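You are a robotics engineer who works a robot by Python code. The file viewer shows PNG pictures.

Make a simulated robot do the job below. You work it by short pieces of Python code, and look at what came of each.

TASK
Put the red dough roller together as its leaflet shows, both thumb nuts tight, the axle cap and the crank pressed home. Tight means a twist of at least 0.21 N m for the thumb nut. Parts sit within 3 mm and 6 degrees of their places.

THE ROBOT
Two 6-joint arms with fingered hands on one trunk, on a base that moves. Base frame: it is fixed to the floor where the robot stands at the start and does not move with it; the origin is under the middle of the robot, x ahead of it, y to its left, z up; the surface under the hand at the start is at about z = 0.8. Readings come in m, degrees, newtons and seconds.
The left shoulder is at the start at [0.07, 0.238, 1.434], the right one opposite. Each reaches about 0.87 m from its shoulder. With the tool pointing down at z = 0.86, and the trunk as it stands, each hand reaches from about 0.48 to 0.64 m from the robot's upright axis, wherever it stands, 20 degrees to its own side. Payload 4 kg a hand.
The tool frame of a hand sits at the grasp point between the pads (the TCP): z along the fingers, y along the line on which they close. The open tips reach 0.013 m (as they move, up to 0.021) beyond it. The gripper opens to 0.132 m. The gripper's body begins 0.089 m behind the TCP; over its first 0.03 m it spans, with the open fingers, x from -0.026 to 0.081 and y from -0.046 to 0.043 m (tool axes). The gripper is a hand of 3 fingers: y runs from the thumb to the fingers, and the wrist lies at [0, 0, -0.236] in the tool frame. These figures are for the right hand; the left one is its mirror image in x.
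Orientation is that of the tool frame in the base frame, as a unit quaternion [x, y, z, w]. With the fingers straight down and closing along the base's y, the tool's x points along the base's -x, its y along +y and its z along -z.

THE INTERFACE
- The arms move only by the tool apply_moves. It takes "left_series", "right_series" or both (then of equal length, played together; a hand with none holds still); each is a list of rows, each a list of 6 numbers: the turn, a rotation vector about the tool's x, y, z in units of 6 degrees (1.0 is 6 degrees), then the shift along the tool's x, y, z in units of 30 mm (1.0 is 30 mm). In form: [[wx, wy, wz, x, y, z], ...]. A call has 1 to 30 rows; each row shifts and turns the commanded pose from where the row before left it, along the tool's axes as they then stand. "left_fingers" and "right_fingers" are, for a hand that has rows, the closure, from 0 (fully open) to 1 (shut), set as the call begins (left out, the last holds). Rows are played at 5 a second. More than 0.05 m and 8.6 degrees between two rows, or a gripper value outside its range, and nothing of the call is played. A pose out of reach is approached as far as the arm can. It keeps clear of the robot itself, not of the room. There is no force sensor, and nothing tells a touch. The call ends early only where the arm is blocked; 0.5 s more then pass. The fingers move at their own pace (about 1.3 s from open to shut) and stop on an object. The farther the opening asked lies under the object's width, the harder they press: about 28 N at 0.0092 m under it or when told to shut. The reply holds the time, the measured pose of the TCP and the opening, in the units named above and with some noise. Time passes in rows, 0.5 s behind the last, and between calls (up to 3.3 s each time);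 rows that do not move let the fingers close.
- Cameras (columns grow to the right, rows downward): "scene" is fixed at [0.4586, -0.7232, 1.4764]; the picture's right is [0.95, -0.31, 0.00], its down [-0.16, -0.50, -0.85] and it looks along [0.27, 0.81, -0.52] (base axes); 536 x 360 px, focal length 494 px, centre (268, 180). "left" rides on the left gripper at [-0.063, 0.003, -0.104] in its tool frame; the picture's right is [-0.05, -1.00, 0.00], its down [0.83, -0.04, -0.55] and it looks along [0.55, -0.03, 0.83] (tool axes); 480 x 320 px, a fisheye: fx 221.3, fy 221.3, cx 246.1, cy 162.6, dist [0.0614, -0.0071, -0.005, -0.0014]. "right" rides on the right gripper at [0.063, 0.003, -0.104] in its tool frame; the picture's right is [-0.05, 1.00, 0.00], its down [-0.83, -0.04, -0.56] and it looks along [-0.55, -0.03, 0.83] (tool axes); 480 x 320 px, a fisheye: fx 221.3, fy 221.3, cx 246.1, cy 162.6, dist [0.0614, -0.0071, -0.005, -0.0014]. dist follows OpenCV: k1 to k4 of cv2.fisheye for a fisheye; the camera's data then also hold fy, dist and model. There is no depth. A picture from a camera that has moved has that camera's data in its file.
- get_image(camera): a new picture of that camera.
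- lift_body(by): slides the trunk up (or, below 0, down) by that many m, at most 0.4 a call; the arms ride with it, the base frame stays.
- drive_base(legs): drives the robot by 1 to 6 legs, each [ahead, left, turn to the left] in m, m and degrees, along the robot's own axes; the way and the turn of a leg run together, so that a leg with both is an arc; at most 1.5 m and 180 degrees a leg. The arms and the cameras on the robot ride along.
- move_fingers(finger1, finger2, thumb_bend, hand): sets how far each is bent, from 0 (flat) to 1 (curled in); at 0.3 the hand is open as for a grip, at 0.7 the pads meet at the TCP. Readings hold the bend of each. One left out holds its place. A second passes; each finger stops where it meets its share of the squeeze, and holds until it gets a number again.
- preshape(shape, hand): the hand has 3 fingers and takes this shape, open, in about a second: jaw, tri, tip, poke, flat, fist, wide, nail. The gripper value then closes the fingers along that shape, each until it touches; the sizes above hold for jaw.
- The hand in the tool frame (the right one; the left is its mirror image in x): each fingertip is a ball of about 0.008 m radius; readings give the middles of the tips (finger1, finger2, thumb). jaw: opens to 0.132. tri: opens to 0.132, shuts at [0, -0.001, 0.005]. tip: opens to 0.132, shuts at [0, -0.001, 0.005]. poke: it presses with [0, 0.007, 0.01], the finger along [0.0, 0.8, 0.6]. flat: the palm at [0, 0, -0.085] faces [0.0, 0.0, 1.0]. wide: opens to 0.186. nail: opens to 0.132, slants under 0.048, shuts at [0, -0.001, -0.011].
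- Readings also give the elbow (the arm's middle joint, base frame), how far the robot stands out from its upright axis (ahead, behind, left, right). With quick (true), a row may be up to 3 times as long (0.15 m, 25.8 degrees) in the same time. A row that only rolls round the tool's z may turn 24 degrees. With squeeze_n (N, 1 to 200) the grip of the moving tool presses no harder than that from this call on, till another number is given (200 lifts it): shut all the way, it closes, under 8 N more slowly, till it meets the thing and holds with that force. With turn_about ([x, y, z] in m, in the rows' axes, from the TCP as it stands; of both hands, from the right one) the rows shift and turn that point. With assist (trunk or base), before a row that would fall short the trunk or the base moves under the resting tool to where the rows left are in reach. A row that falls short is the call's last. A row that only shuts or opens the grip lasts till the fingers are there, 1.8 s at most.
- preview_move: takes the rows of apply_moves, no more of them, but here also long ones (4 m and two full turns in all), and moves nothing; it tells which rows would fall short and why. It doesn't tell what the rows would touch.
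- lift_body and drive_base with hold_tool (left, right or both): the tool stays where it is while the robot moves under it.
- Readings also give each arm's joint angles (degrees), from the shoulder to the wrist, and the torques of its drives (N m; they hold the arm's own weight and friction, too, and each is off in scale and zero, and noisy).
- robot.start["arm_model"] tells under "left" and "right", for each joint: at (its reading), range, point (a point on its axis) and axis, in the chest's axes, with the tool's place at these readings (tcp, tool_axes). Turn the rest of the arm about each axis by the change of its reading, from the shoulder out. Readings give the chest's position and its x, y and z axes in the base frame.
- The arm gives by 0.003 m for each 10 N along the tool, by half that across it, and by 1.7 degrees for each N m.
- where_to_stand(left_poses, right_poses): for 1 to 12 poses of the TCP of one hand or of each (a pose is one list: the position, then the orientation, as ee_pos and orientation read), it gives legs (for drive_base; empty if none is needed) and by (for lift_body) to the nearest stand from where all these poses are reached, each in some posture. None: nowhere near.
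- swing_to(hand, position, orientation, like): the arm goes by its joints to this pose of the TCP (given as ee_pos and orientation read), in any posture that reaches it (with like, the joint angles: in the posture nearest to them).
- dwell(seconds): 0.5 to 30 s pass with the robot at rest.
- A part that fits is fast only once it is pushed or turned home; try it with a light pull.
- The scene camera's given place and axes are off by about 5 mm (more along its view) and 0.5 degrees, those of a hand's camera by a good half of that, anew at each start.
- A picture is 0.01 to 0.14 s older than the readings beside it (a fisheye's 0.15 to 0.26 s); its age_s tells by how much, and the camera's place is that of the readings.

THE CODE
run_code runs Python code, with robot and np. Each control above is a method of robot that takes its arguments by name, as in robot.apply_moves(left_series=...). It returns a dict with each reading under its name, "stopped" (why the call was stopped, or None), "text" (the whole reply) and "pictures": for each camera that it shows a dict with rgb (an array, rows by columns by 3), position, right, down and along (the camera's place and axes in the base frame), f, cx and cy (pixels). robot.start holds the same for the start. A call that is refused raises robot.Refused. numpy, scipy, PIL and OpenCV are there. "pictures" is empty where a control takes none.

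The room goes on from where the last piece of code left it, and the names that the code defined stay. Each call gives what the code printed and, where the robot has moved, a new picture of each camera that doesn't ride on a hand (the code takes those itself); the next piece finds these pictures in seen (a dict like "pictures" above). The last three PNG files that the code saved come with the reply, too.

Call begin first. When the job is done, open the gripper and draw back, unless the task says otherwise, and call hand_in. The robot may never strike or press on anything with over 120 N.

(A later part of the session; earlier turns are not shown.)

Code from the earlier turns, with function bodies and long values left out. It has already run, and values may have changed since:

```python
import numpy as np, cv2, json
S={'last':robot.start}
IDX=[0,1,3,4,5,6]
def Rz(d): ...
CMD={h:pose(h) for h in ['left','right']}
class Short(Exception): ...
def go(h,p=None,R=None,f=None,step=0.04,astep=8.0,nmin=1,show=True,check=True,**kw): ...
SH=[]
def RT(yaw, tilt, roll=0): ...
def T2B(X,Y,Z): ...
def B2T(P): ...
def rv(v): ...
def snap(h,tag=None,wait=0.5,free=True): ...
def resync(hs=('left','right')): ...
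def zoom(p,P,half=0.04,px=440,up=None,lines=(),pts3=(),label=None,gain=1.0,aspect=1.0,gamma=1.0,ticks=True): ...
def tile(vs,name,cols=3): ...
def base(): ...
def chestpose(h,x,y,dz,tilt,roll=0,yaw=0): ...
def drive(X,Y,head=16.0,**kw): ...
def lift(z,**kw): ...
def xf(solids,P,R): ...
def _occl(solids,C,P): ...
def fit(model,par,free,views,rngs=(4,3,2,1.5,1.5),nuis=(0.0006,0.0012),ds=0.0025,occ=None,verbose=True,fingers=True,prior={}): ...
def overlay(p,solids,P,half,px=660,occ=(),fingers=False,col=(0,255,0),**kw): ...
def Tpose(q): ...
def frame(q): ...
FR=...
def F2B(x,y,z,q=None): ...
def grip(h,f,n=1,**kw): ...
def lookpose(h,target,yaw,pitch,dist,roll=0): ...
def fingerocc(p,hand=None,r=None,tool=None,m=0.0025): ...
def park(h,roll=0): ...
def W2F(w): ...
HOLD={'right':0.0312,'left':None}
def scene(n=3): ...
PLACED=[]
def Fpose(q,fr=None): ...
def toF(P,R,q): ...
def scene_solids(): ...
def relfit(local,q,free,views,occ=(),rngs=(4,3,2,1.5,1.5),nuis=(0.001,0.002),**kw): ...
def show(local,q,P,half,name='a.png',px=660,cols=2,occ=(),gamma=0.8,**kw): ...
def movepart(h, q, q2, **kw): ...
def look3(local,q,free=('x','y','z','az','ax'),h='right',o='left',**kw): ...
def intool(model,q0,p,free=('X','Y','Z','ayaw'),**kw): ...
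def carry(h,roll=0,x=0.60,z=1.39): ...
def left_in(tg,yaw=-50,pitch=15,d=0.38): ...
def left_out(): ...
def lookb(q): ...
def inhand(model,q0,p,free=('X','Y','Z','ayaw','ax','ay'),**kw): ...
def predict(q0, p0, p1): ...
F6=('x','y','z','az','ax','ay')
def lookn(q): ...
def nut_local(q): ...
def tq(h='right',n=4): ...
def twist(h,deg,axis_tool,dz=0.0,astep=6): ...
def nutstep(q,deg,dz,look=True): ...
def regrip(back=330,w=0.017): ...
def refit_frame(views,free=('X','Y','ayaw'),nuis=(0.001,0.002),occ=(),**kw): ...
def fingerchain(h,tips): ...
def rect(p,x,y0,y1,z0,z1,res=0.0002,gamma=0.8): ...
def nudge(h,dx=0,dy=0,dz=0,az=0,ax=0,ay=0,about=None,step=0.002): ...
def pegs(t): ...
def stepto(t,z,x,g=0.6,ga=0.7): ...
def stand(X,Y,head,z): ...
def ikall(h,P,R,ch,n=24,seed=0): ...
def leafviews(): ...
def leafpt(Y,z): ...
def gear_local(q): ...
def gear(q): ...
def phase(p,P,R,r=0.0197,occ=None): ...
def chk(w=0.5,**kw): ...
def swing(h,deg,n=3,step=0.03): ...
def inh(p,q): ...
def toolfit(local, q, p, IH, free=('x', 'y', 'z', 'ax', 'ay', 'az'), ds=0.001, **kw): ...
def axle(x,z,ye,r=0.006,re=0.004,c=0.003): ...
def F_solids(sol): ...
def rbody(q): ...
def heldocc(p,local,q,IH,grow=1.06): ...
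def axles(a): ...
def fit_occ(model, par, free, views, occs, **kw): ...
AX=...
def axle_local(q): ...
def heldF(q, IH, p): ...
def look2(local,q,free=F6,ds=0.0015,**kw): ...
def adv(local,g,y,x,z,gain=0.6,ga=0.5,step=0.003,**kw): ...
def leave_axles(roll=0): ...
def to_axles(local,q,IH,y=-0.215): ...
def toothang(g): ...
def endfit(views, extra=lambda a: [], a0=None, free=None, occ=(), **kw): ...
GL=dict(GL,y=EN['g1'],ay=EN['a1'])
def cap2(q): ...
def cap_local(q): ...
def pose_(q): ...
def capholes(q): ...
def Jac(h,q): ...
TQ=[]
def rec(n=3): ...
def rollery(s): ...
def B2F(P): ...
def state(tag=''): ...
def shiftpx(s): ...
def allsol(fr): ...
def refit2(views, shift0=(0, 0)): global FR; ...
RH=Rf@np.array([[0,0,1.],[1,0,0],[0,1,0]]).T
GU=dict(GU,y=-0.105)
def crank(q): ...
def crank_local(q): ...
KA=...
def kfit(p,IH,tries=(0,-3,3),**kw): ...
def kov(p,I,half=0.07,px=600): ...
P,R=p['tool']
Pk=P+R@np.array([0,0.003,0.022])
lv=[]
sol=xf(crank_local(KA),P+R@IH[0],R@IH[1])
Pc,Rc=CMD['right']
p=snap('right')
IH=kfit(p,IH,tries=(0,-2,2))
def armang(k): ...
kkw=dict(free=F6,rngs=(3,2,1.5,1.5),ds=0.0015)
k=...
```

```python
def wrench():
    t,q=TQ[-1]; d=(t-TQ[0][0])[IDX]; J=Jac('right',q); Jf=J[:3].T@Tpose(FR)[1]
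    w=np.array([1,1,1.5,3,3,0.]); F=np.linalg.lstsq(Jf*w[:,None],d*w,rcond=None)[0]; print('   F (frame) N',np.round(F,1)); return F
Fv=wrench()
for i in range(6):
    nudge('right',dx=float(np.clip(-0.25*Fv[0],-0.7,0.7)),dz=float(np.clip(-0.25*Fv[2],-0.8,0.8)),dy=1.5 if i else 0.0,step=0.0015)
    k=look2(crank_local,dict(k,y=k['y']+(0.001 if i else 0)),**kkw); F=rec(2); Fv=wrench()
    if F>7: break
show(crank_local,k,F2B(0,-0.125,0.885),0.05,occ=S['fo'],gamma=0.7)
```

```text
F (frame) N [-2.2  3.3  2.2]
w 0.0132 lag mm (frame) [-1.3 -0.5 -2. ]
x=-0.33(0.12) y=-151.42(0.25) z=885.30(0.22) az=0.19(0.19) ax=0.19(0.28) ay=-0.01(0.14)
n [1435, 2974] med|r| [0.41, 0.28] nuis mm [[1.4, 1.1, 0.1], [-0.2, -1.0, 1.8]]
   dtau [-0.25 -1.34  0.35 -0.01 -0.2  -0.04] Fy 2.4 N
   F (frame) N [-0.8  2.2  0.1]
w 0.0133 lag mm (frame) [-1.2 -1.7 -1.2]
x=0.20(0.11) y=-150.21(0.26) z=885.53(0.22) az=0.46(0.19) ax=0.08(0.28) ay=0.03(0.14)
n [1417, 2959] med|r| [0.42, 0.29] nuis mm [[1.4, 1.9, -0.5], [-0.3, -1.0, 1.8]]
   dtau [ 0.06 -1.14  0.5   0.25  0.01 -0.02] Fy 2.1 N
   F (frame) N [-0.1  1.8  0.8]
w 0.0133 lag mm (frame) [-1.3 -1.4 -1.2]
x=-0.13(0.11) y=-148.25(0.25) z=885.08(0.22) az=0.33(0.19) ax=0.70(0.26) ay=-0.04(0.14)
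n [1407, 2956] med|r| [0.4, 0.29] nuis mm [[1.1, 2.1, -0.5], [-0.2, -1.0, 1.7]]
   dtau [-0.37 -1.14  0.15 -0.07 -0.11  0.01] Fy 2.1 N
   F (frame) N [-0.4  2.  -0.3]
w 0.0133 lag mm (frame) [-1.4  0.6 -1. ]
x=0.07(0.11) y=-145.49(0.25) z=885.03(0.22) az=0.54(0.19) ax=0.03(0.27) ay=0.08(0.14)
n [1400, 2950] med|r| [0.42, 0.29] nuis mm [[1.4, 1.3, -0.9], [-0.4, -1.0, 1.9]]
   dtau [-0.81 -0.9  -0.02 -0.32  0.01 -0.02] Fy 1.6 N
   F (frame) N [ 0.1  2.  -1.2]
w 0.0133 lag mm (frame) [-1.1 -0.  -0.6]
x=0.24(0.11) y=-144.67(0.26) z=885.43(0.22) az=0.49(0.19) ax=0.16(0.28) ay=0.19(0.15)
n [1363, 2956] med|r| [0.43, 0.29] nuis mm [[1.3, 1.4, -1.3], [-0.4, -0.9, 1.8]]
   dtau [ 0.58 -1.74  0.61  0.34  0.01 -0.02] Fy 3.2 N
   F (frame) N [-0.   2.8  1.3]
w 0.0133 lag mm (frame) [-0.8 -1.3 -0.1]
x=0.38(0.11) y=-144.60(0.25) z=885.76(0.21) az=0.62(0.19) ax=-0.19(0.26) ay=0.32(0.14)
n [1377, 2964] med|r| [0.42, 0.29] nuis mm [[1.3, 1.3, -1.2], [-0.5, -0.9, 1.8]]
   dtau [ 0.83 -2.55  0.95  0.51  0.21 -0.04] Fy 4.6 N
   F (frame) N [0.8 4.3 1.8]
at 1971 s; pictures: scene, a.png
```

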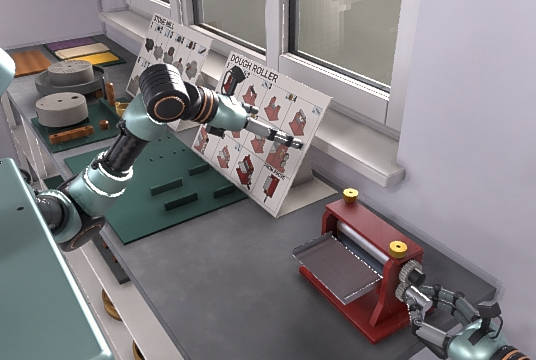

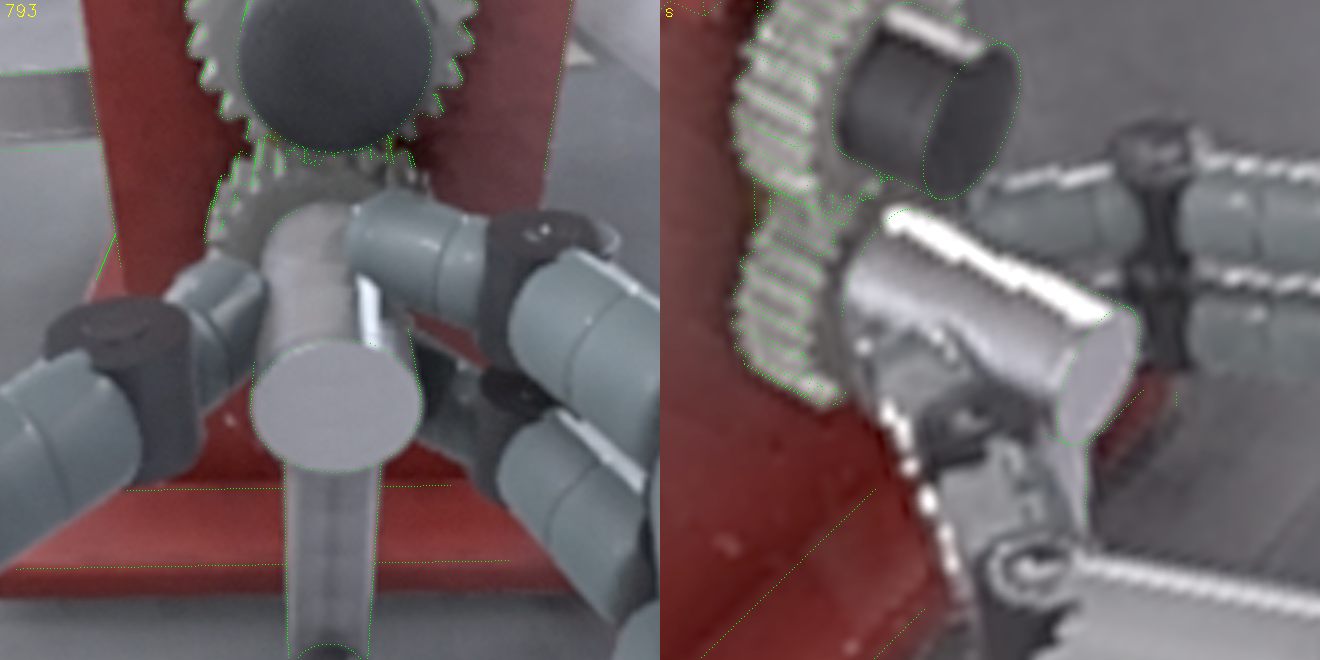

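```python
ref=scene(); d0=shiftpx(ref); rollery(ref)
for i in range(16):
    nudge('right',dx=float(np.clip(-0.15*Fv[0],-0.4,0.4)),dz=float(np.clip(-0.15*Fv[2],-0.4,0.4)),dy=2.2 if F<21 else 1.3,step=0.0015)
    k=look2(crank_local,k,**kkw); F=rec(2); Fv=wrench(); s=scene(); sh=np.linalg.norm(shiftpx(s)-d0); print('   tcp',np.round(B2F(S['last']['right_ee_pos'])*1000,1),'frame px %.2f'%sh)
    if F>27.5 or sh>0.35 or B2F(S['last']['right_ee_pos'])[1]>-0.121: break
rollery(s)
show(crank_local,k,F2B(0,-0.125,0.885),0.05,occ=S['fo'],gamma=0.7) if False else tile([zoom(s,F2B(0,-0.125,0.885),0.05,660,gamma=0.7),zoom(SH[-1],F2B(0,-0.125,0.885),0.05,660,gamma=0.7)],'a.png',2)
```

```text
roller shifts mm [1.9  0.45]
w 0.0134 lag mm (frame) [-1.2 -3.5 -0.5]
x=-0.02(0.11) y=-144.53(0.25) z=885.64(0.22) az=0.21(0.19) ax=-0.62(0.27) ay=0.27(0.15)
n [1370, 2959] med|r| [0.43, 0.29] nuis mm [[1.2, 1.6, -0.8], [-0.4, -0.9, 1.8]]
   dtau [ 0.19 -4.08  0.5   0.19 -0.08  0.01] Fy 7.4 N
   F (frame) N [-0.2  7.2  0.5]
   tcp [  -3.3 -128.6  886.5] frame px 0.04
w 0.0136 lag mm (frame) [-0.8 -4.8 -0.1]
x=0.08(0.11) y=-144.25(0.25) z=885.68(0.22) az=0.28(0.19) ax=-0.60(0.26) ay=0.27(0.14)
n [1366, 2962] med|r| [0.41, 0.28] nuis mm [[1.0, 1.5, -1.2], [-0.3, -0.9, 1.8]]
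   dtau [ 0.11 -6.04  0.43  0.12 -0.05 -0.04] Fy 11.0 N
   F (frame) N [ 0.1 11.   0.1]
   tcp [  -2.5 -127.6  887.1] frame px 0.04
w 0.0137 lag mm (frame) [-0.3 -6.8 -0.1]
x=0.06(0.11) y=-144.22(0.25) z=885.77(0.22) az=0.32(0.19) ax=-0.55(0.27) ay=0.28(0.14)
n [1365, 2961] med|r| [0.41, 0.29] nuis mm [[0.5, 1.5, -1.2], [-0.3, -0.9, 1.7]]
   dtau [-0.12 -7.55  0.45  0.08 -0.13 -0.02] Fy 13.8 N
   F (frame) N [-0.1 13.8 -0.2]
   tcp [  -2.5 -127.3  887.1] frame px 0.04
w 0.0137 lag mm (frame) [-0.5 -8.5 -0.7]
x=0.20(0.11) y=-144.14(0.25) z=885.77(0.22) az=0.34(0.19) ax=-0.59(0.29) ay=0.36(0.14)
n [1363, 2957] med|r| [0.41, 0.28] nuis mm [[1.0, 1.5, -0.7], [-0.3, -0.8, 1.6]]
   dtau [-0.06 -8.47  0.24  0.03  0.33 -0.01] Fy 15.4 N
   F (frame) N [ 1.9 16.1 -0.7]
   tcp [  -3.3 -126.7  885.8] frame px 0.04
w 0.0138 lag mm (frame) [-1.  -9.9 -0.9]
x=0.14(0.11) y=-144.24(0.25) z=885.84(0.22) az=0.33(0.19) ax=-0.56(0.27) ay=0.34(0.14)
n [1372, 2965] med|r| [0.4, 0.28] nuis mm [[1.5, 1.2, -0.5], [-0.4, -0.9, 1.5]]
   dtau [ -0.64 -10.6    0.04   0.02  -0.04  -0.02] Fy 19.3 N
   F (frame) N [ 0.5 19.8 -1.2]
   tcp [  -3.5 -126.2  885.8] frame px 0.05
w 0.0139 lag mm (frame) [ -1.  -11.9  -0.5]
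x=0.22(0.11) y=-144.29(0.26) z=886.00(0.23) az=0.33(0.19) ax=-0.61(0.31) ay=0.40(0.15)
n [1351, 2958] med|r| [0.42, 0.29] nuis mm [[1.4, 1.5, -1.0], [-0.3, -0.9, 1.5]]
   dtau [  0.63 -11.43   0.5    0.34   0.22   0.  ] Fy 20.8 N
   F (frame) N [ 1.7 21.2  0.2]
   tcp [  -3.9 -126.2  886.9] frame px 0.05
w 0.0141 lag mm (frame) [ -0.1 -14.4  -1.1]
x=0.30(0.11) y=-144.29(0.26) z=885.89(0.23) az=0.42(0.19) ax=-0.52(0.29) ay=0.52(0.14)
n [1368, 2962] med|r| [0.37, 0.29] nuis mm [[0.6, 1.9, -0.4], [-0.3, -0.9, 1.6]]
   dtau [ -0.05 -13.86   0.5    0.37  -0.08  -0.01] Fy 25.3 N
   F (frame) N [ 0.5 25.5 -0. ]
   tcp [  -3.6 -125.9  886.7] frame px 0.05
w 0.0144 lag mm (frame) [  0.2 -15.3  -1.1]
x=0.34(0.11) y=-144.36(0.25) z=885.85(0.22) az=0.43(0.19) ax=-0.65(0.27) ay=0.50(0.14)
n [1376, 2965] med|r| [0.39, 0.29] nuis mm [[0.6, 1.8, -0.2], [-0.3, -1.0, 1.6]]
   dtau [ -0.35 -14.24   0.12  -0.04   0.15   0.01] Fy 25.9 N
   F (frame) N [ 1.7 26.8 -1.5]
   tcp [  -3.4 -125.5  886.7] frame px 0.05
w 0.0146 lag mm (frame) [  1.9 -15.7  -0.6]
x=0.35(0.11) y=-144.32(0.25) z=885.94(0.22) az=0.51(0.19) ax=-0.80(0.27) ay=0.58(0.14)
n [1387, 2965] med|r| [0.4, 0.29] nuis mm [[-0.6, 1.7, -0.5], [-0.3, -0.8, 1.6]]
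   dtau [ -0.14 -15.39   0.33   0.26   0.01   0.02] Fy 28.1 N
   F (frame) N [ 1.1 28.6 -0.6]
   tcp [  -1.  -124.3  886.9] frame px 0.06
   roller shifts mm [-0.35  0.41]
at 1990 s; pictures: scene, a.png
```

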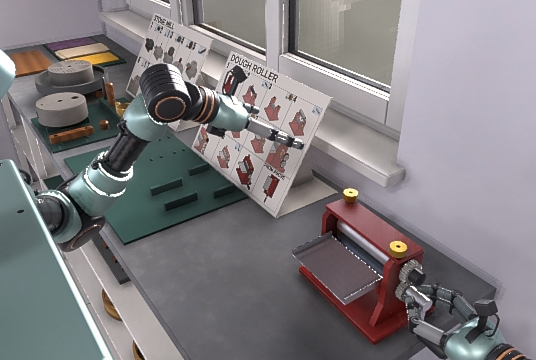

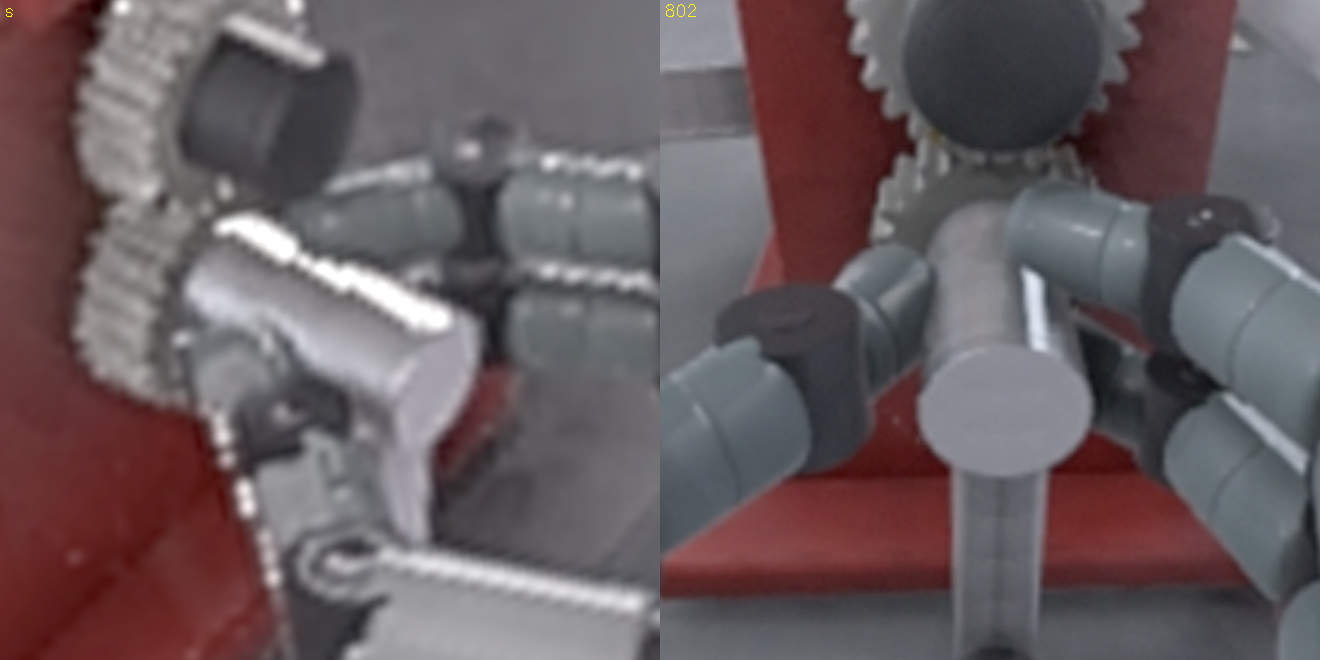

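```python
nudge('right',dy=-11,dx=-0.3,step=0.0015); k=look2(crank_local,k,**kkw); F=rec(2); Fv=wrench()
def gearys(views):
    oth=frame(FR)+[s for i,(f,q) in enumerate(PLACED) if i not in(10,11) for s in xf(f(q),*Fpose(q))]+xf(crank_local(k),*Fpose(k))
    def m(a):
        q1=dict(GL,y=a['g1'],ay=a['a1']); q2=dict(GU,y=a['g2'],ay=a['a2']); return oth+xf(gear_local(q1),*Fpose(q1))+xf(gear_local(q2),*Fpose(q2))
    a=fit(m,S.get('gy',dict(g1=GL['y'],g2=GU['y'],a1=GL['ay'],a2=GU['ay'])),['g1','g2','a1','a2'],views,occ=S['fo'],ds=0.0015,nuis=(0.001,0.002),verbose=False,rngs=(2,1.5,1.5)); S['gy']=a
    print('   gears y',np.round([a['g1']*1000,a['g2']*1000],2),'teeth',round(toothang(dict(GL,ay=a['a1'])),1),round(toothang(dict(GU,ay=a['a2'])),1)); return a
gearys(S['fitviews'])
for i in range(16):
    nudge('right',dx=float(np.clip(-0.2*Fv[0],-0.4,0.4)),dz=float(np.clip(-0.2*Fv[2],-0.4,0.4)),dy=-1.6 if F>2.5 else -0.8,step=0.0015)
    k=look2(crank_local,k,**kkw); gearys(S['fitviews']); F=rec(2); Fv=wrench()
    if F<-3.2 or k['y']<-0.1485: break
```

```text
w 0.014 lag mm (frame) [ 0.3 -5.  -0.4]
x=0.02(0.11) y=-144.20(0.26) z=885.71(0.23) az=0.37(0.19) ax=-0.75(0.28) ay=0.65(0.14)
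n [1384, 2962] med|r| [0.43, 0.27] nuis mm [[0.7, 1.6, -0.7], [-0.2, -0.9, 1.6]]
   dtau [-0.81 -6.59  0.45  0.16 -0.66 -0.01] Fy 12.1 N
   F (frame) N [-2.4 11.4  0. ]
   gears y [-104.53 -105.04] teeth -0.7 7.4
w 0.014 lag mm (frame) [ 0.  -3.6 -0.4]
x=-0.03(0.11) y=-144.25(0.26) z=885.73(0.23) az=0.43(0.19) ax=-0.68(0.28) ay=0.66(0.14)
n [1391, 2967] med|r| [0.44, 0.28] nuis mm [[0.6, 1.5, -0.7], [-0.1, -1.0, 1.7]]
   gears y [-104.59 -104.97] teeth -1.4 -7.4
   dtau [-0.16 -5.02  0.32  0.07 -0.24  0.05] Fy 9.2 N
   F (frame) N [-0.7  9.  -0. ]
w 0.0139 lag mm (frame) [-0.2 -2.2 -0.4]
x=-0.06(0.11) y=-144.20(0.26) z=885.71(0.23) az=0.40(0.19) ax=-0.70(0.30) ay=0.64(0.15)
n [1364, 2968] med|r| [0.45, 0.28] nuis mm [[0.6, 1.7, -0.8], [-0.2, -0.9, 1.7]]
   gears y [-104.53 -105.02] teeth -1.7 -7.3
   dtau [-0.36 -4.16  0.32  0.18 -0.45  0.01] Fy 7.6 N
   F (frame) N [-1.7  7.   0.3]
w 0.0139 lag mm (frame) [-0.7 -0.9 -1.8]
x=-0.09(0.11) y=-144.30(0.26) z=885.48(0.23) az=0.41(0.19) ax=-0.58(0.28) ay=0.60(0.14)
n [1380, 2962] med|r| [0.46, 0.28] nuis mm [[0.7, 1.6, 0.6], [-0.2, -0.9, 1.6]]
   gears y [-104.51 -105.04] teeth -1.8 -7.2
   dtau [-0.49 -2.84  0.42  0.16 -0.42  0.02] Fy 5.2 N
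   F (frame) N [-1.7  4.6  0.4]
w 0.0139 lag mm (frame) [-1.   0.5 -1.8]
x=-0.12(0.11) y=-144.25(0.26) z=885.61(0.23) az=0.26(0.20) ax=-0.65(0.29) ay=0.65(0.14)
n [1377, 2962] med|r| [0.43, 0.28] nuis mm [[0.6, 1.9, 0.4], [-0.1, -0.9, 1.6]]
   gears y [-104.42 -105.06] teeth -1.8 -7.3
   dtau [-1.53 -1.99 -0.17 -0.39 -0.34  0.02] Fy 3.6 N
   F (frame) N [-1.3  3.8 -1.7]
w 0.0138 lag mm (frame) [-1.   2.1 -0.7]
x=-0.29(0.11) y=-144.32(0.26) z=885.76(0.23) az=0.29(0.19) ax=-0.37(0.28) ay=0.76(0.14)
n [1354, 2962] med|r| [0.43, 0.28] nuis mm [[0.3, 1.5, -1.1], [-0.1, -0.9, 1.4]]
   gears y [-104.43 -105.11] teeth -1.8 -6.9
   dtau [-1.28  0.32 -0.44 -0.59 -0.05  0.01] Fy -0.6 N
   F (frame) N [-0.1  0.  -2.2]
w 0.0138 lag mm (frame) [-0.7  1.6 -1.8]
x=-0.06(0.11) y=-144.96(0.25) z=885.76(0.22) az=0.42(0.19) ax=-0.46(0.26) ay=0.83(0.14)
n [1374, 2956] med|r| [0.44, 0.29] nuis mm [[-0.0, 1.9, -0.2], [-0.1, -0.7, 1.3]]
   gears y [-105.18 -105.78] teeth -2.0 -7.0
   dtau [-1.14  1.12 -0.33 -0.52  0.   -0.02] Fy -2.0 N
   F (frame) N [ 0.  -1.5 -1.8]
w 0.0131 lag mm (frame) [-0.5  2.2 -1.5]
x=-0.29(0.11) y=-145.56(0.25) z=885.79(0.22) az=0.40(0.20) ax=-0.55(0.28) ay=0.94(0.14)
n [1382, 2957] med|r| [0.45, 0.3] nuis mm [[-0.2, 1.3, -0.6], [-0.3, -0.7, 1.2]]
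   gears y [-105.46 -105.78] teeth -2.7 -6.6
   dtau [-0.55  0.84  0.13 -0.08 -0.31  0.02] Fy -1.5 N
   F (frame) N [-1.4 -1.9 -0.1]
w 0.0131 lag mm (frame) [-1.3  1.5 -1.6]
x=-0.33(0.11) y=-146.30(0.25) z=885.73(0.22) az=0.33(0.19) ax=-0.58(0.28) ay=0.92(0.14)
n [1394, 2952] med|r| [0.45, 0.3] nuis mm [[0.2, 2.1, -0.5], [-0.2, -0.8, 1.2]]
   gears y [-106.21 -105.82] teeth -3.0 -6.4
   dtau [-0.37  1.54  0.2  -0.07 -0.17  0.03] Fy -2.8 N
   F (frame) N [-0.9 -3.1  0.1]
w 0.0131 lag mm (frame) [-1.5  2.3 -1.6]
x=-0.39(0.11) y=-146.33(0.25) z=885.72(0.22) az=0.25(0.19) ax=-0.62(0.28) ay=0.90(0.14)
n [1390, 2956] med|r| [0.45, 0.31] nuis mm [[0.1, 2.0, -0.6], [-0.2, -0.8, 1.2]]
   gears y [-106.22 -105.84] teeth -3.0 -6.4
   dtau [-0.38  1.48  0.17 -0.07 -0.21 -0.  ] Fy -2.7 N
   F (frame) N [-1.  -3.   0.1]
w 0.0131 lag mm (frame) [-1.7  3.  -1.6]
x=-0.37(0.11) y=-146.35(0.25) z=885.76(0.22) az=0.28(0.19) ax=-0.60(0.28) ay=0.95(0.14)
n [1398, 2953] med|r| [0.46, 0.3] nuis mm [[0.1, 2.0, -0.5], [-0.2, -0.8, 1.2]]
   gears y [-106.2  -105.76] teeth -3.0 -6.3
   dtau [-0.48  2.1   0.16 -0.06 -0.21 -0.01] Fy -3.8 N
   F (frame) N [-1.1 -4.1  0.1]
at 2013 s; pictures: scene
```

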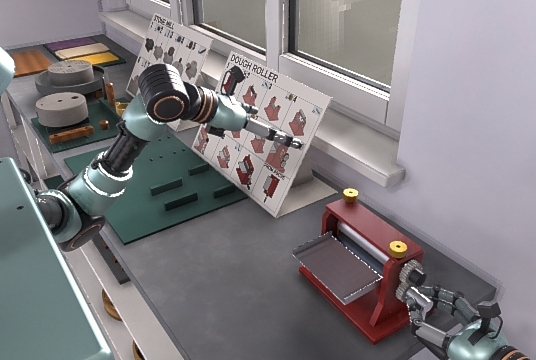

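```python
for i in range(10):
    nudge('right',dx=float(np.clip(-0.2*Fv[0],-0.4,0.4)),dz=float(np.clip(-0.2*Fv[2],-0.4,0.4)),dy=1.4 if F<-1 else 0.7,step=0.0015)
    k=look2(crank_local,k,**kkw); F=rec(2); Fv=wrench()
    if k['y']>-0.1455: break
gearys(S['fitviews'])
HOLD['right']=None; grip('right',W2F(0.05),5); resync(['right'])
k=look2(crank_local,k,**kkw); print(armang(k))
nudge('right',dy=-20,dz=2,step=0.005); nudge('right',dy=-35,dz=15,step=0.01)
k=look2(crank_local,k,**kkw); print(armang(k)); gv_=S['fitviews']
show(crank_local,k,F2B(0,-0.135,0.875),0.085,occ=S['fo'],gamma=0.7); gearys(gv_)
```

```text
w 0.0131 lag mm (frame) [-1.8  1.7 -1.5]
x=-0.35(0.11) y=-146.42(0.25) z=885.69(0.22) az=0.26(0.19) ax=-0.61(0.27) ay=0.97(0.14)
n [1383, 2947] med|r| [0.46, 0.3] nuis mm [[0.3, 1.9, -0.5], [-0.2, -0.8, 1.3]]
   dtau [-0.    0.99  0.21 -0.15  0.32 -0.04] Fy -1.8 N
   F (frame) N [ 1.3 -1.4 -0.3]
w 0.0131 lag mm (frame) [-1.4  0.5 -1.6]
x=-0.24(0.11) y=-146.39(0.25) z=885.66(0.22) az=0.33(0.19) ax=-0.65(0.28) ay=1.11(0.14)
n [1412, 2952] med|r| [0.48, 0.31] nuis mm [[0.2, 1.9, -0.5], [-0.2, -0.8, 1.1]]
   dtau [ 1.18 -0.67  0.91  0.3   0.45  0.  ] Fy 1.2 N
   F (frame) N [1.8 1.3 1.6]
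w 0.0131 lag mm (frame) [-0.7 -0.1 -1.2]
x=0.22(0.11) y=-146.35(0.25) z=885.78(0.22) az=0.46(0.18) ax=-0.56(0.27) ay=1.31(0.14)
n [1417, 2955] med|r| [0.41, 0.3] nuis mm [[0.2, 2.1, -0.3], [-0.1, -0.8, 1.2]]
   dtau [ 1.3  -1.76  1.12  0.61  0.09 -0.02] Fy 3.2 N
   F (frame) N [0.3 2.5 2.5]
w 0.0131 lag mm (frame) [-0.7 -0.8 -0.9]
x=0.20(0.11) y=-146.40(0.25) z=885.78(0.22) az=0.45(0.19) ax=-0.64(0.27) ay=1.12(0.14)
n [1437, 2952] med|r| [0.43, 0.3] nuis mm [[0.2, 2.0, -0.2], [-0.2, -0.8, 1.2]]
   dtau [-1.07 -1.34 -0.34 -0.3  -0.11  0.01] Fy 2.4 N
   F (frame) N [-0.4  2.8 -1.5]
w 0.0131 lag mm (frame) [-0.8 -1.4 -1.2]
x=0.15(0.11) y=-146.41(0.25) z=885.64(0.22) az=0.33(0.19) ax=-0.40(0.28) ay=0.83(0.14)
n [1394, 2963] med|r| [0.43, 0.3] nuis mm [[0.2, 1.8, -0.6], [-0.2, -0.7, 1.3]]
   dtau [-1.26 -1.4  -0.26 -0.43 -0.19  0.01] Fy 2.5 N
   F (frame) N [-0.7  2.9 -1.8]
w 0.0131 lag mm (frame) [-1.  -1.9 -1.5]
x=0.04(0.11) y=-146.47(0.25) z=885.73(0.22) az=0.42(0.19) ax=-0.72(0.28) ay=1.02(0.15)
n [1444, 2954] med|r| [0.44, 0.3] nuis mm [[0.4, 1.7, -0.5], [-0.2, -0.8, 1.3]]
   dtau [-0.66 -2.92  0.12  0.03 -0.37 -0.  ] Fy 5.3 N
   F (frame) N [-1.5  5.  -0.2]
w 0.0131 lag mm (frame) [-2.1 -1.1 -2. ]
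x=-0.06(0.11) y=-145.81(0.26) z=885.76(0.23) az=0.34(0.19) ax=-0.39(0.28) ay=0.95(0.14)
n [1374, 2955] med|r| [0.42, 0.29] nuis mm [[0.9, 1.3, -0.3], [-0.2, -0.7, 1.2]]
   dtau [-0.2  -3.28  0.5  -0.01 -0.12  0.02] Fy 6.0 N
   F (frame) N [-0.3  5.9  0. ]
w 0.0131 lag mm (frame) [-2.2 -1.8 -2. ]
x=-0.03(0.11) y=-145.77(0.26) z=885.82(0.23) az=0.32(0.19) ax=-0.34(0.29) ay=0.95(0.14)
n [1380, 2957] med|r| [0.41, 0.29] nuis mm [[0.9, 1.3, -0.3], [-0.2, -0.7, 1.2]]
   dtau [-0.29 -3.21  0.17 -0.02 -0.07 -0.01] Fy 5.8 N
   F (frame) N [-0.1  5.9 -0.3]
w 0.0133 lag mm (frame) [-2.1 -2.2 -2.1]
x=0.03(0.11) y=-145.56(0.26) z=885.86(0.23) az=0.33(0.19) ax=-0.35(0.28) ay=1.01(0.14)
n [1388, 2962] med|r| [0.43, 0.29] nuis mm [[0.9, 1.5, -0.3], [-0.2, -0.8, 1.3]]
   dtau [-1.07 -3.38 -0.2  -0.39 -0.06 -0.02] Fy 6.2 N
   F (frame) N [ 0.   6.7 -1.8]
w 0.0129 lag mm (frame) [-1.8 -2.4 -1. ]
x=0.31(0.11) y=-145.12(0.26) z=885.85(0.23) az=0.45(0.18) ax=-0.54(0.28) ay=1.38(0.14)
n [1375, 2969] med|r| [0.43, 0.28] nuis mm [[0.8, 1.4, -1.5], [-0.2, -0.8, 1.3]]
   dtau [-0.33 -3.94  0.14 -0.04  0.08 -0.02] Fy 7.2 N
   F (frame) N [ 0.5  7.5 -0.6]
   gears y [-105.46 -104.9 ] teeth -1.6 -6.4
w 0.0498 lag mm (frame) [-0.5  0.4  0. ]
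x=0.36(0.10) y=-144.87(0.20) z=885.54(0.17) az=0.29(0.18) ax=-0.69(0.22) ay=0.29(0.14)
n [1599, 3007] med|r| [0.47, 0.28] nuis mm [[-0.3, 1.3, -1.2], [-0.3, -0.9, 1.4]]
0.8877260700114895
w 0.0498 lag mm (frame) [ 0.4 -0.9 -1. ]
x=0.21(0.13) y=-144.61(0.24) z=885.35(0.19) az=0.04(0.20) ax=-0.40(0.27) ay=0.15(0.18)
n [2044, 3133] med|r| [0.38, 0.28] nuis mm [[0.6, 1.2, -0.6], [-0.3, -0.9, 1.4]]
0.7595971793617695
   gears y [-104.73 -105.06] teeth -1.7 -6.3
at 2038 s; pictures: scene, a.png
```

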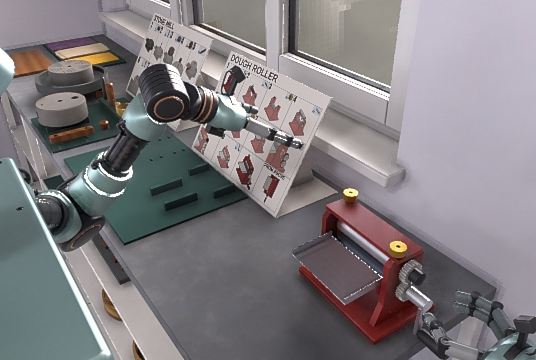

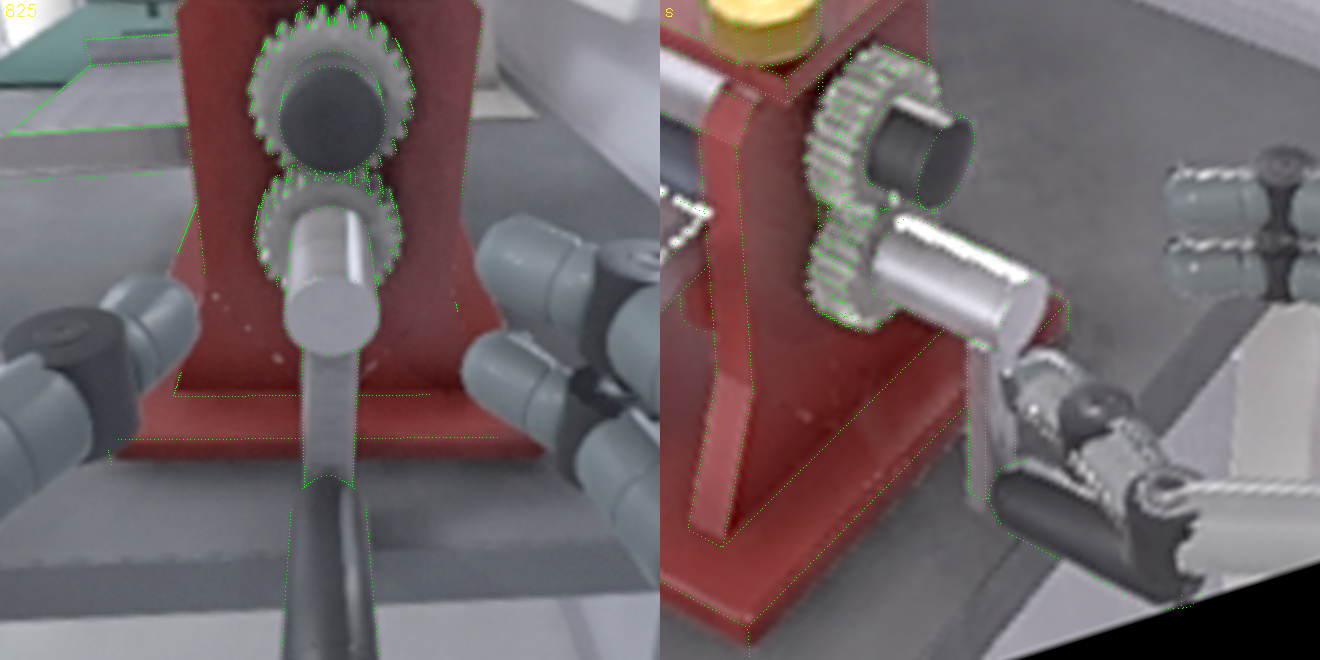

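```python
KF=k; PLACED.append((crank_local,KF))
nudge('right',dy=-25,dz=25,step=0.012); v1=snap('right')
def bestview(tg):
    nrm=T2B(-np.cos(np.radians(29)),0,np.sin(np.radians(29))); out=[]
    for p in SH[:600]:
        d=tg-p['position']; n=np.linalg.norm(d)
        if d@p['along']/n>0.72 and -d@nrm/n>0.55 and ('tool' not in p or not _occl(fingerocc(p,m=0.012),p['position'],np.array([tg+T2B(0,a,b) for a in(-0.035,0,0.035) for b in(-0.03,0.03)])).any()): out.append((n/(-d@nrm/n)**0.7,p['id']))
    return SH[sorted(out)[0][1]]
vs=[]
for Y,z in ((0.11,0.935),(0.32,0.855),(0.215,0.855),(0.215,0.935)):
    tg=leafpt(Y,z); vs.append(zoom(bestview(tg),tg,0.06,660))
tile(vs,'a.png',2)
```

```text
at 2039 s; pictures: scene, a.png
```

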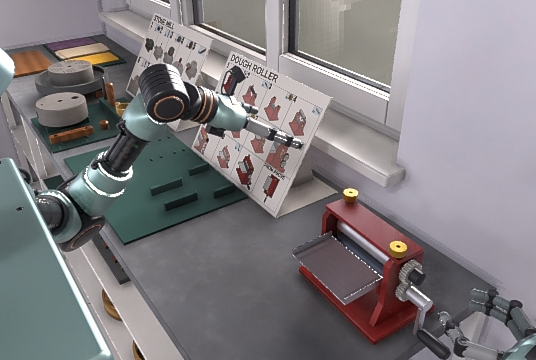

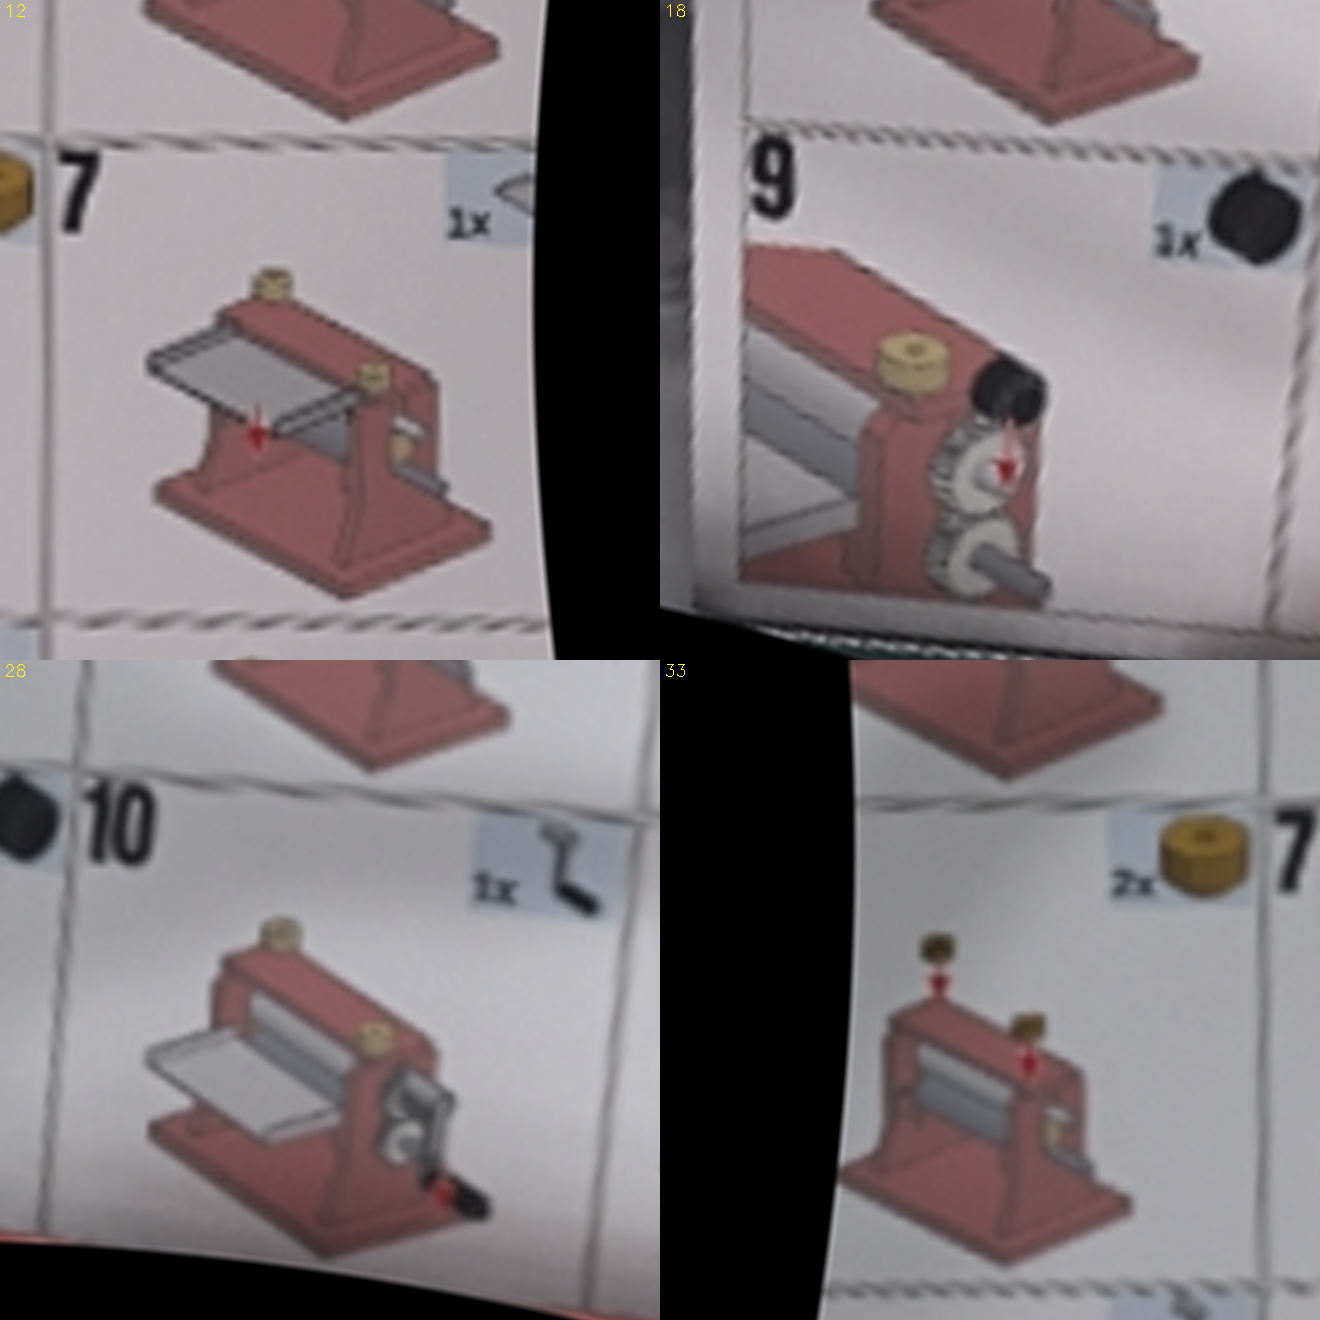

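```python
fin=[v1]
go('right',F2B(-0.07,-0.205,0.95),RH,step=0.02,show=False); fin.append(snap('right'))
go('right',F2B(-0.02,-0.215,0.96),RH,step=0.02,show=False)
def leave2():
    lift(1.41); drive(-0.05,B2T(base()[0])[1],16)
    b,a=base(); R=rv(Rz(a)@np.array([np.pi/2,0,0]))@RT(a,0,90); Wp=chestpose('right',0.58,-0.26,-0.44+0.236,0,0)[0]
    go('right',Wp+R[:,2]*0.236,R,show=False); swing('right',-90,step=0.045)
    go('right',*chestpose('right',0.57,-0.25,-0.42,0,0),f=0.0); park('left',0)
leave2()
drive(0.06,-0.09,16)
go('right',F2B(-0.15,0,0.96),RT(14,15,0)); fin.append(snap('right'))
left_in(T2B(0.76,-0.29,0.905),yaw=-52,pitch=13,d=0.33); fin.append(snap('left')); s=scene(); fin.append(s)
left_out()
S['fo']=[x for p in fin[2:4] for x in fingerocc(p)]
names=['dark','blockR','blockL','light','plate','nutR','nutL','tray','ax1','ax2','gearLo','gearUp','cap','crank']
print([f.__name__ for f,q in PLACED])
tile([zoom(p,F2B(-0.02,-0.03,0.89),0.15,660,gamma=0.8) for p in fin],'a.png',3)
```

```text
[] [0.2648, -0.3866, 1.406]
[]
base T [-0.0481 -0.4423  0.    ] 15.9 stands [0.674, 0.266, 0.518, 0.392] t 2048.3
right t=2053.7 pos [ 0.6974 -0.5309  0.9667] err mm [ 0.4 -0.  -0.3] rot err [0.14 0.18 0.11] w 0.0498 q [32.2, 3.2, 0.0, 73.1, 3.1, -105.2, -0.9]
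right t=2056.6 pos [ 0.6854 -0.5236  0.9866] err mm [0.6 0.4 0.1] rot err [-0.15  0.21 -0.16] w 0.1316 q [30.9, 2.0, 0.0, 78.7, 1.8, -109.7, -90.2]
left t=2058.5 pos [ 0.5304 -0.0157  1.186 ] err mm [ 0.4  1.3 -0.5] rot err [ 0.01 -0.03  0.12] w 0.1319 q [18.6, 16.0, 0.0, 127.7, 15.0, -102.8, 100.0]
[]
base T [ 0.0623 -0.0907  0.    ] 16.2 stands [0.605, 0.263, 0.386, 0.339] t 2061.0
right t=2061.8 pos [ 0.6999 -0.1523  0.9613] err mm [-0.9  2.4  1.3] rot err [-0.11  0.05  0.01] w 0.1316 q [18.6, 1.6, 0.0, 91.1, 1.2, -94.8, -88.4]
Traceback (most recent call last):
  File "code207", line 12, in <module>
    left_in(T2B(0.76,-0.29,0.905),yaw=-52,pitch=13,d=0.33); fin.append(snap('left')); s=scene(); fin.append(s)
    ~~~~~~~^^^^^^^^^^^^^^^^^^^^^^^^^^^^^^^^^^^^^^^^^^^^^^^
  File "code68", line 5, in left_in
    go('left',*lookpose('left',tg,yaw,pitch,d,0))
    ~~^^^^^^^^^^^^^^^^^^^^^^^^^^^^^^^^^^^^^^^^^^^
  File "code6", line 25, in go
    r=play(h,rows[i:i+30],f,check,**kw)
  File "code6", line 10, in play
    raise Short('PREVIEW: '+pv['text'])
Short: PREVIEW: left hand would fall short: row 5, 6 (row 5: the arm is stretched; short by 0.025 m and 4.0 degrees; the last pose is in reach with the trunk moved by -0.2 m; with assist the robot looks for a place from which the rows are in reach)
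left fingertips at the last pose, as now bent (base frame): [[0.739, 0.131, 0.977], [0.745, 0.125, 0.955], [0.626, 0.035, 0.957]]
at 2065 s; pictures: scene
```

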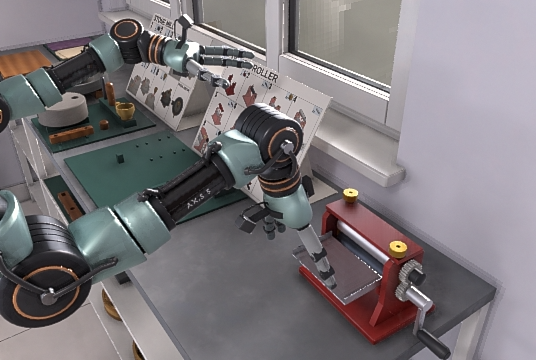

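```python
for yaw,pitch,d in ((-52,20,0.33),(-52,25,0.34),(-52,30,0.35)):
    try: go('left',*lookpose('left',T2B(0.76,-0.29,0.905),yaw,pitch,d,0)); break
    except Short as e: print('skip',pitch)
fin.append(snap('left')); s=scene(); fin.append(s)
left_out()
S['fo']=[x for p in fin[2:4] for x in fingerocc(p)]
print([f.__name__ for f,q in PLACED])
tile([zoom(p,F2B(-0.02,-0.03,0.89),0.15,660,gamma=0.8) for p in fin],'a.png',3)
idx=dict(dark=0,blockR=1,blockL=2,light=3,plate=4,nutR=5,nutL=6,tray=7,gearLo=10,gearUp=11,cap=12,crank=13)
fr=dict(dark='y',light='y',blockR='yz',blockL='yz',plate='xyz',nutR='z',nutL='z',tray=['x','y','z','ay','az'],gearLo=['y','ay'],gearUp=['y','ay'],cap='xyz',crank=['x','y','z','ay'])
par={}
for n,fs in fr.items():
    for f in fs: par[(f+'_'+n) if f[0]=='a' else (f+'_'+n)]=PLACED[idx[n]][1][f]
par['ay_gearLo']=S['gy']['a1']; par['ay_gearUp']=S['gy']['a2']
def full(a):
    out=frame(FR)
    for i,(f,q) in enumerate(PLACED):
        q=dict(q)
        for n,j in idx.items():
            if j==i: q.update({g:a[g+'_'+n] for g in fr[n]})
        out+=xf(f(q),*Fpose(q))
    return out
res=fit(full,par,list(par),fin,rngs=(3,2,1.5),nuis=(0.001,0.002),occ=S['fo'])
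tile([overlay(p,full(res),F2B(-0.02,-0.03,0.89),0.14,660,gamma=0.8,occ=S['fo']) for p in S['fitviews']],'b.png',3)
```

```text
skip 20
left t=2067.0 pos [0.69   0.078  1.0052] err mm [ 4.7  1.5 -1.7] rot err [-0.1   0.07 -0.16] w 0.1319 q [36.7, -4.1, 0.0, 20.1, 108.9, -73.5, -41.9]
left t=2072.2 pos [0.5395 0.3586 1.1863] err mm [-3.8  4.7  0.8] rot err [-0.12 -0.57  0.36] w 0.1319 q [17.1, 18.5, 0.0, 129.0, 16.6, -101.8, 102.4]
['rbody', 'block_local', 'block_local', 'rbody', 'plate_local', 'nut_local', 'nut_local', 'tray_local', 'axle_local', 'axle_local', 'gear_local', 'gear_local', 'cap_local', 'crank_local']
y_dark=0.17(0.34) y_light=-0.26(0.20) y_blockR=-80.16(0.50) z_blockR=918.44(1.59) y_blockL=83.07(0.34) z_blockL=918.10(0.44) x_plate=-0.54(0.12) y_plate=-0.34(0.18) z_plate=958.62(0.10) z_nutR=976.12(0.11) z_nutL=976.24(0.14) x_tray=-70.28(0.12) y_tray=1.12(0.13) z_tray=893.16(0.11) ay_tray=-3.36(0.14) az_tray=0.35(0.09) y_gearLo=-104.19(0.23) ay_gearLo=0.26(0.38) y_gearUp=-105.02(0.18) ay_gearUp=5.40(0.24) x_cap=0.57(0.18) y_cap=-121.31(0.28) z_cap=924.06(0.20) x_crank=0.33(0.13) y_crank=-144.52(0.16) z_crank=885.19(0.18) ay_crank=0.08(0.15)
n [1449, 1268, 1464, 1435, 1972] med|r| [0.38, 0.38, 0.36, 0.28, 0.22] nuis mm [[0.9, 0.9, 0.7], [-0.7, -0.1, -0.3], [0.7, 2.0, -0.7], [-1.1, 2.2, 0.2], [-0.2, -0.3, 0.7]]
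at 2072 s; pictures: scene, a.png, b.png
```

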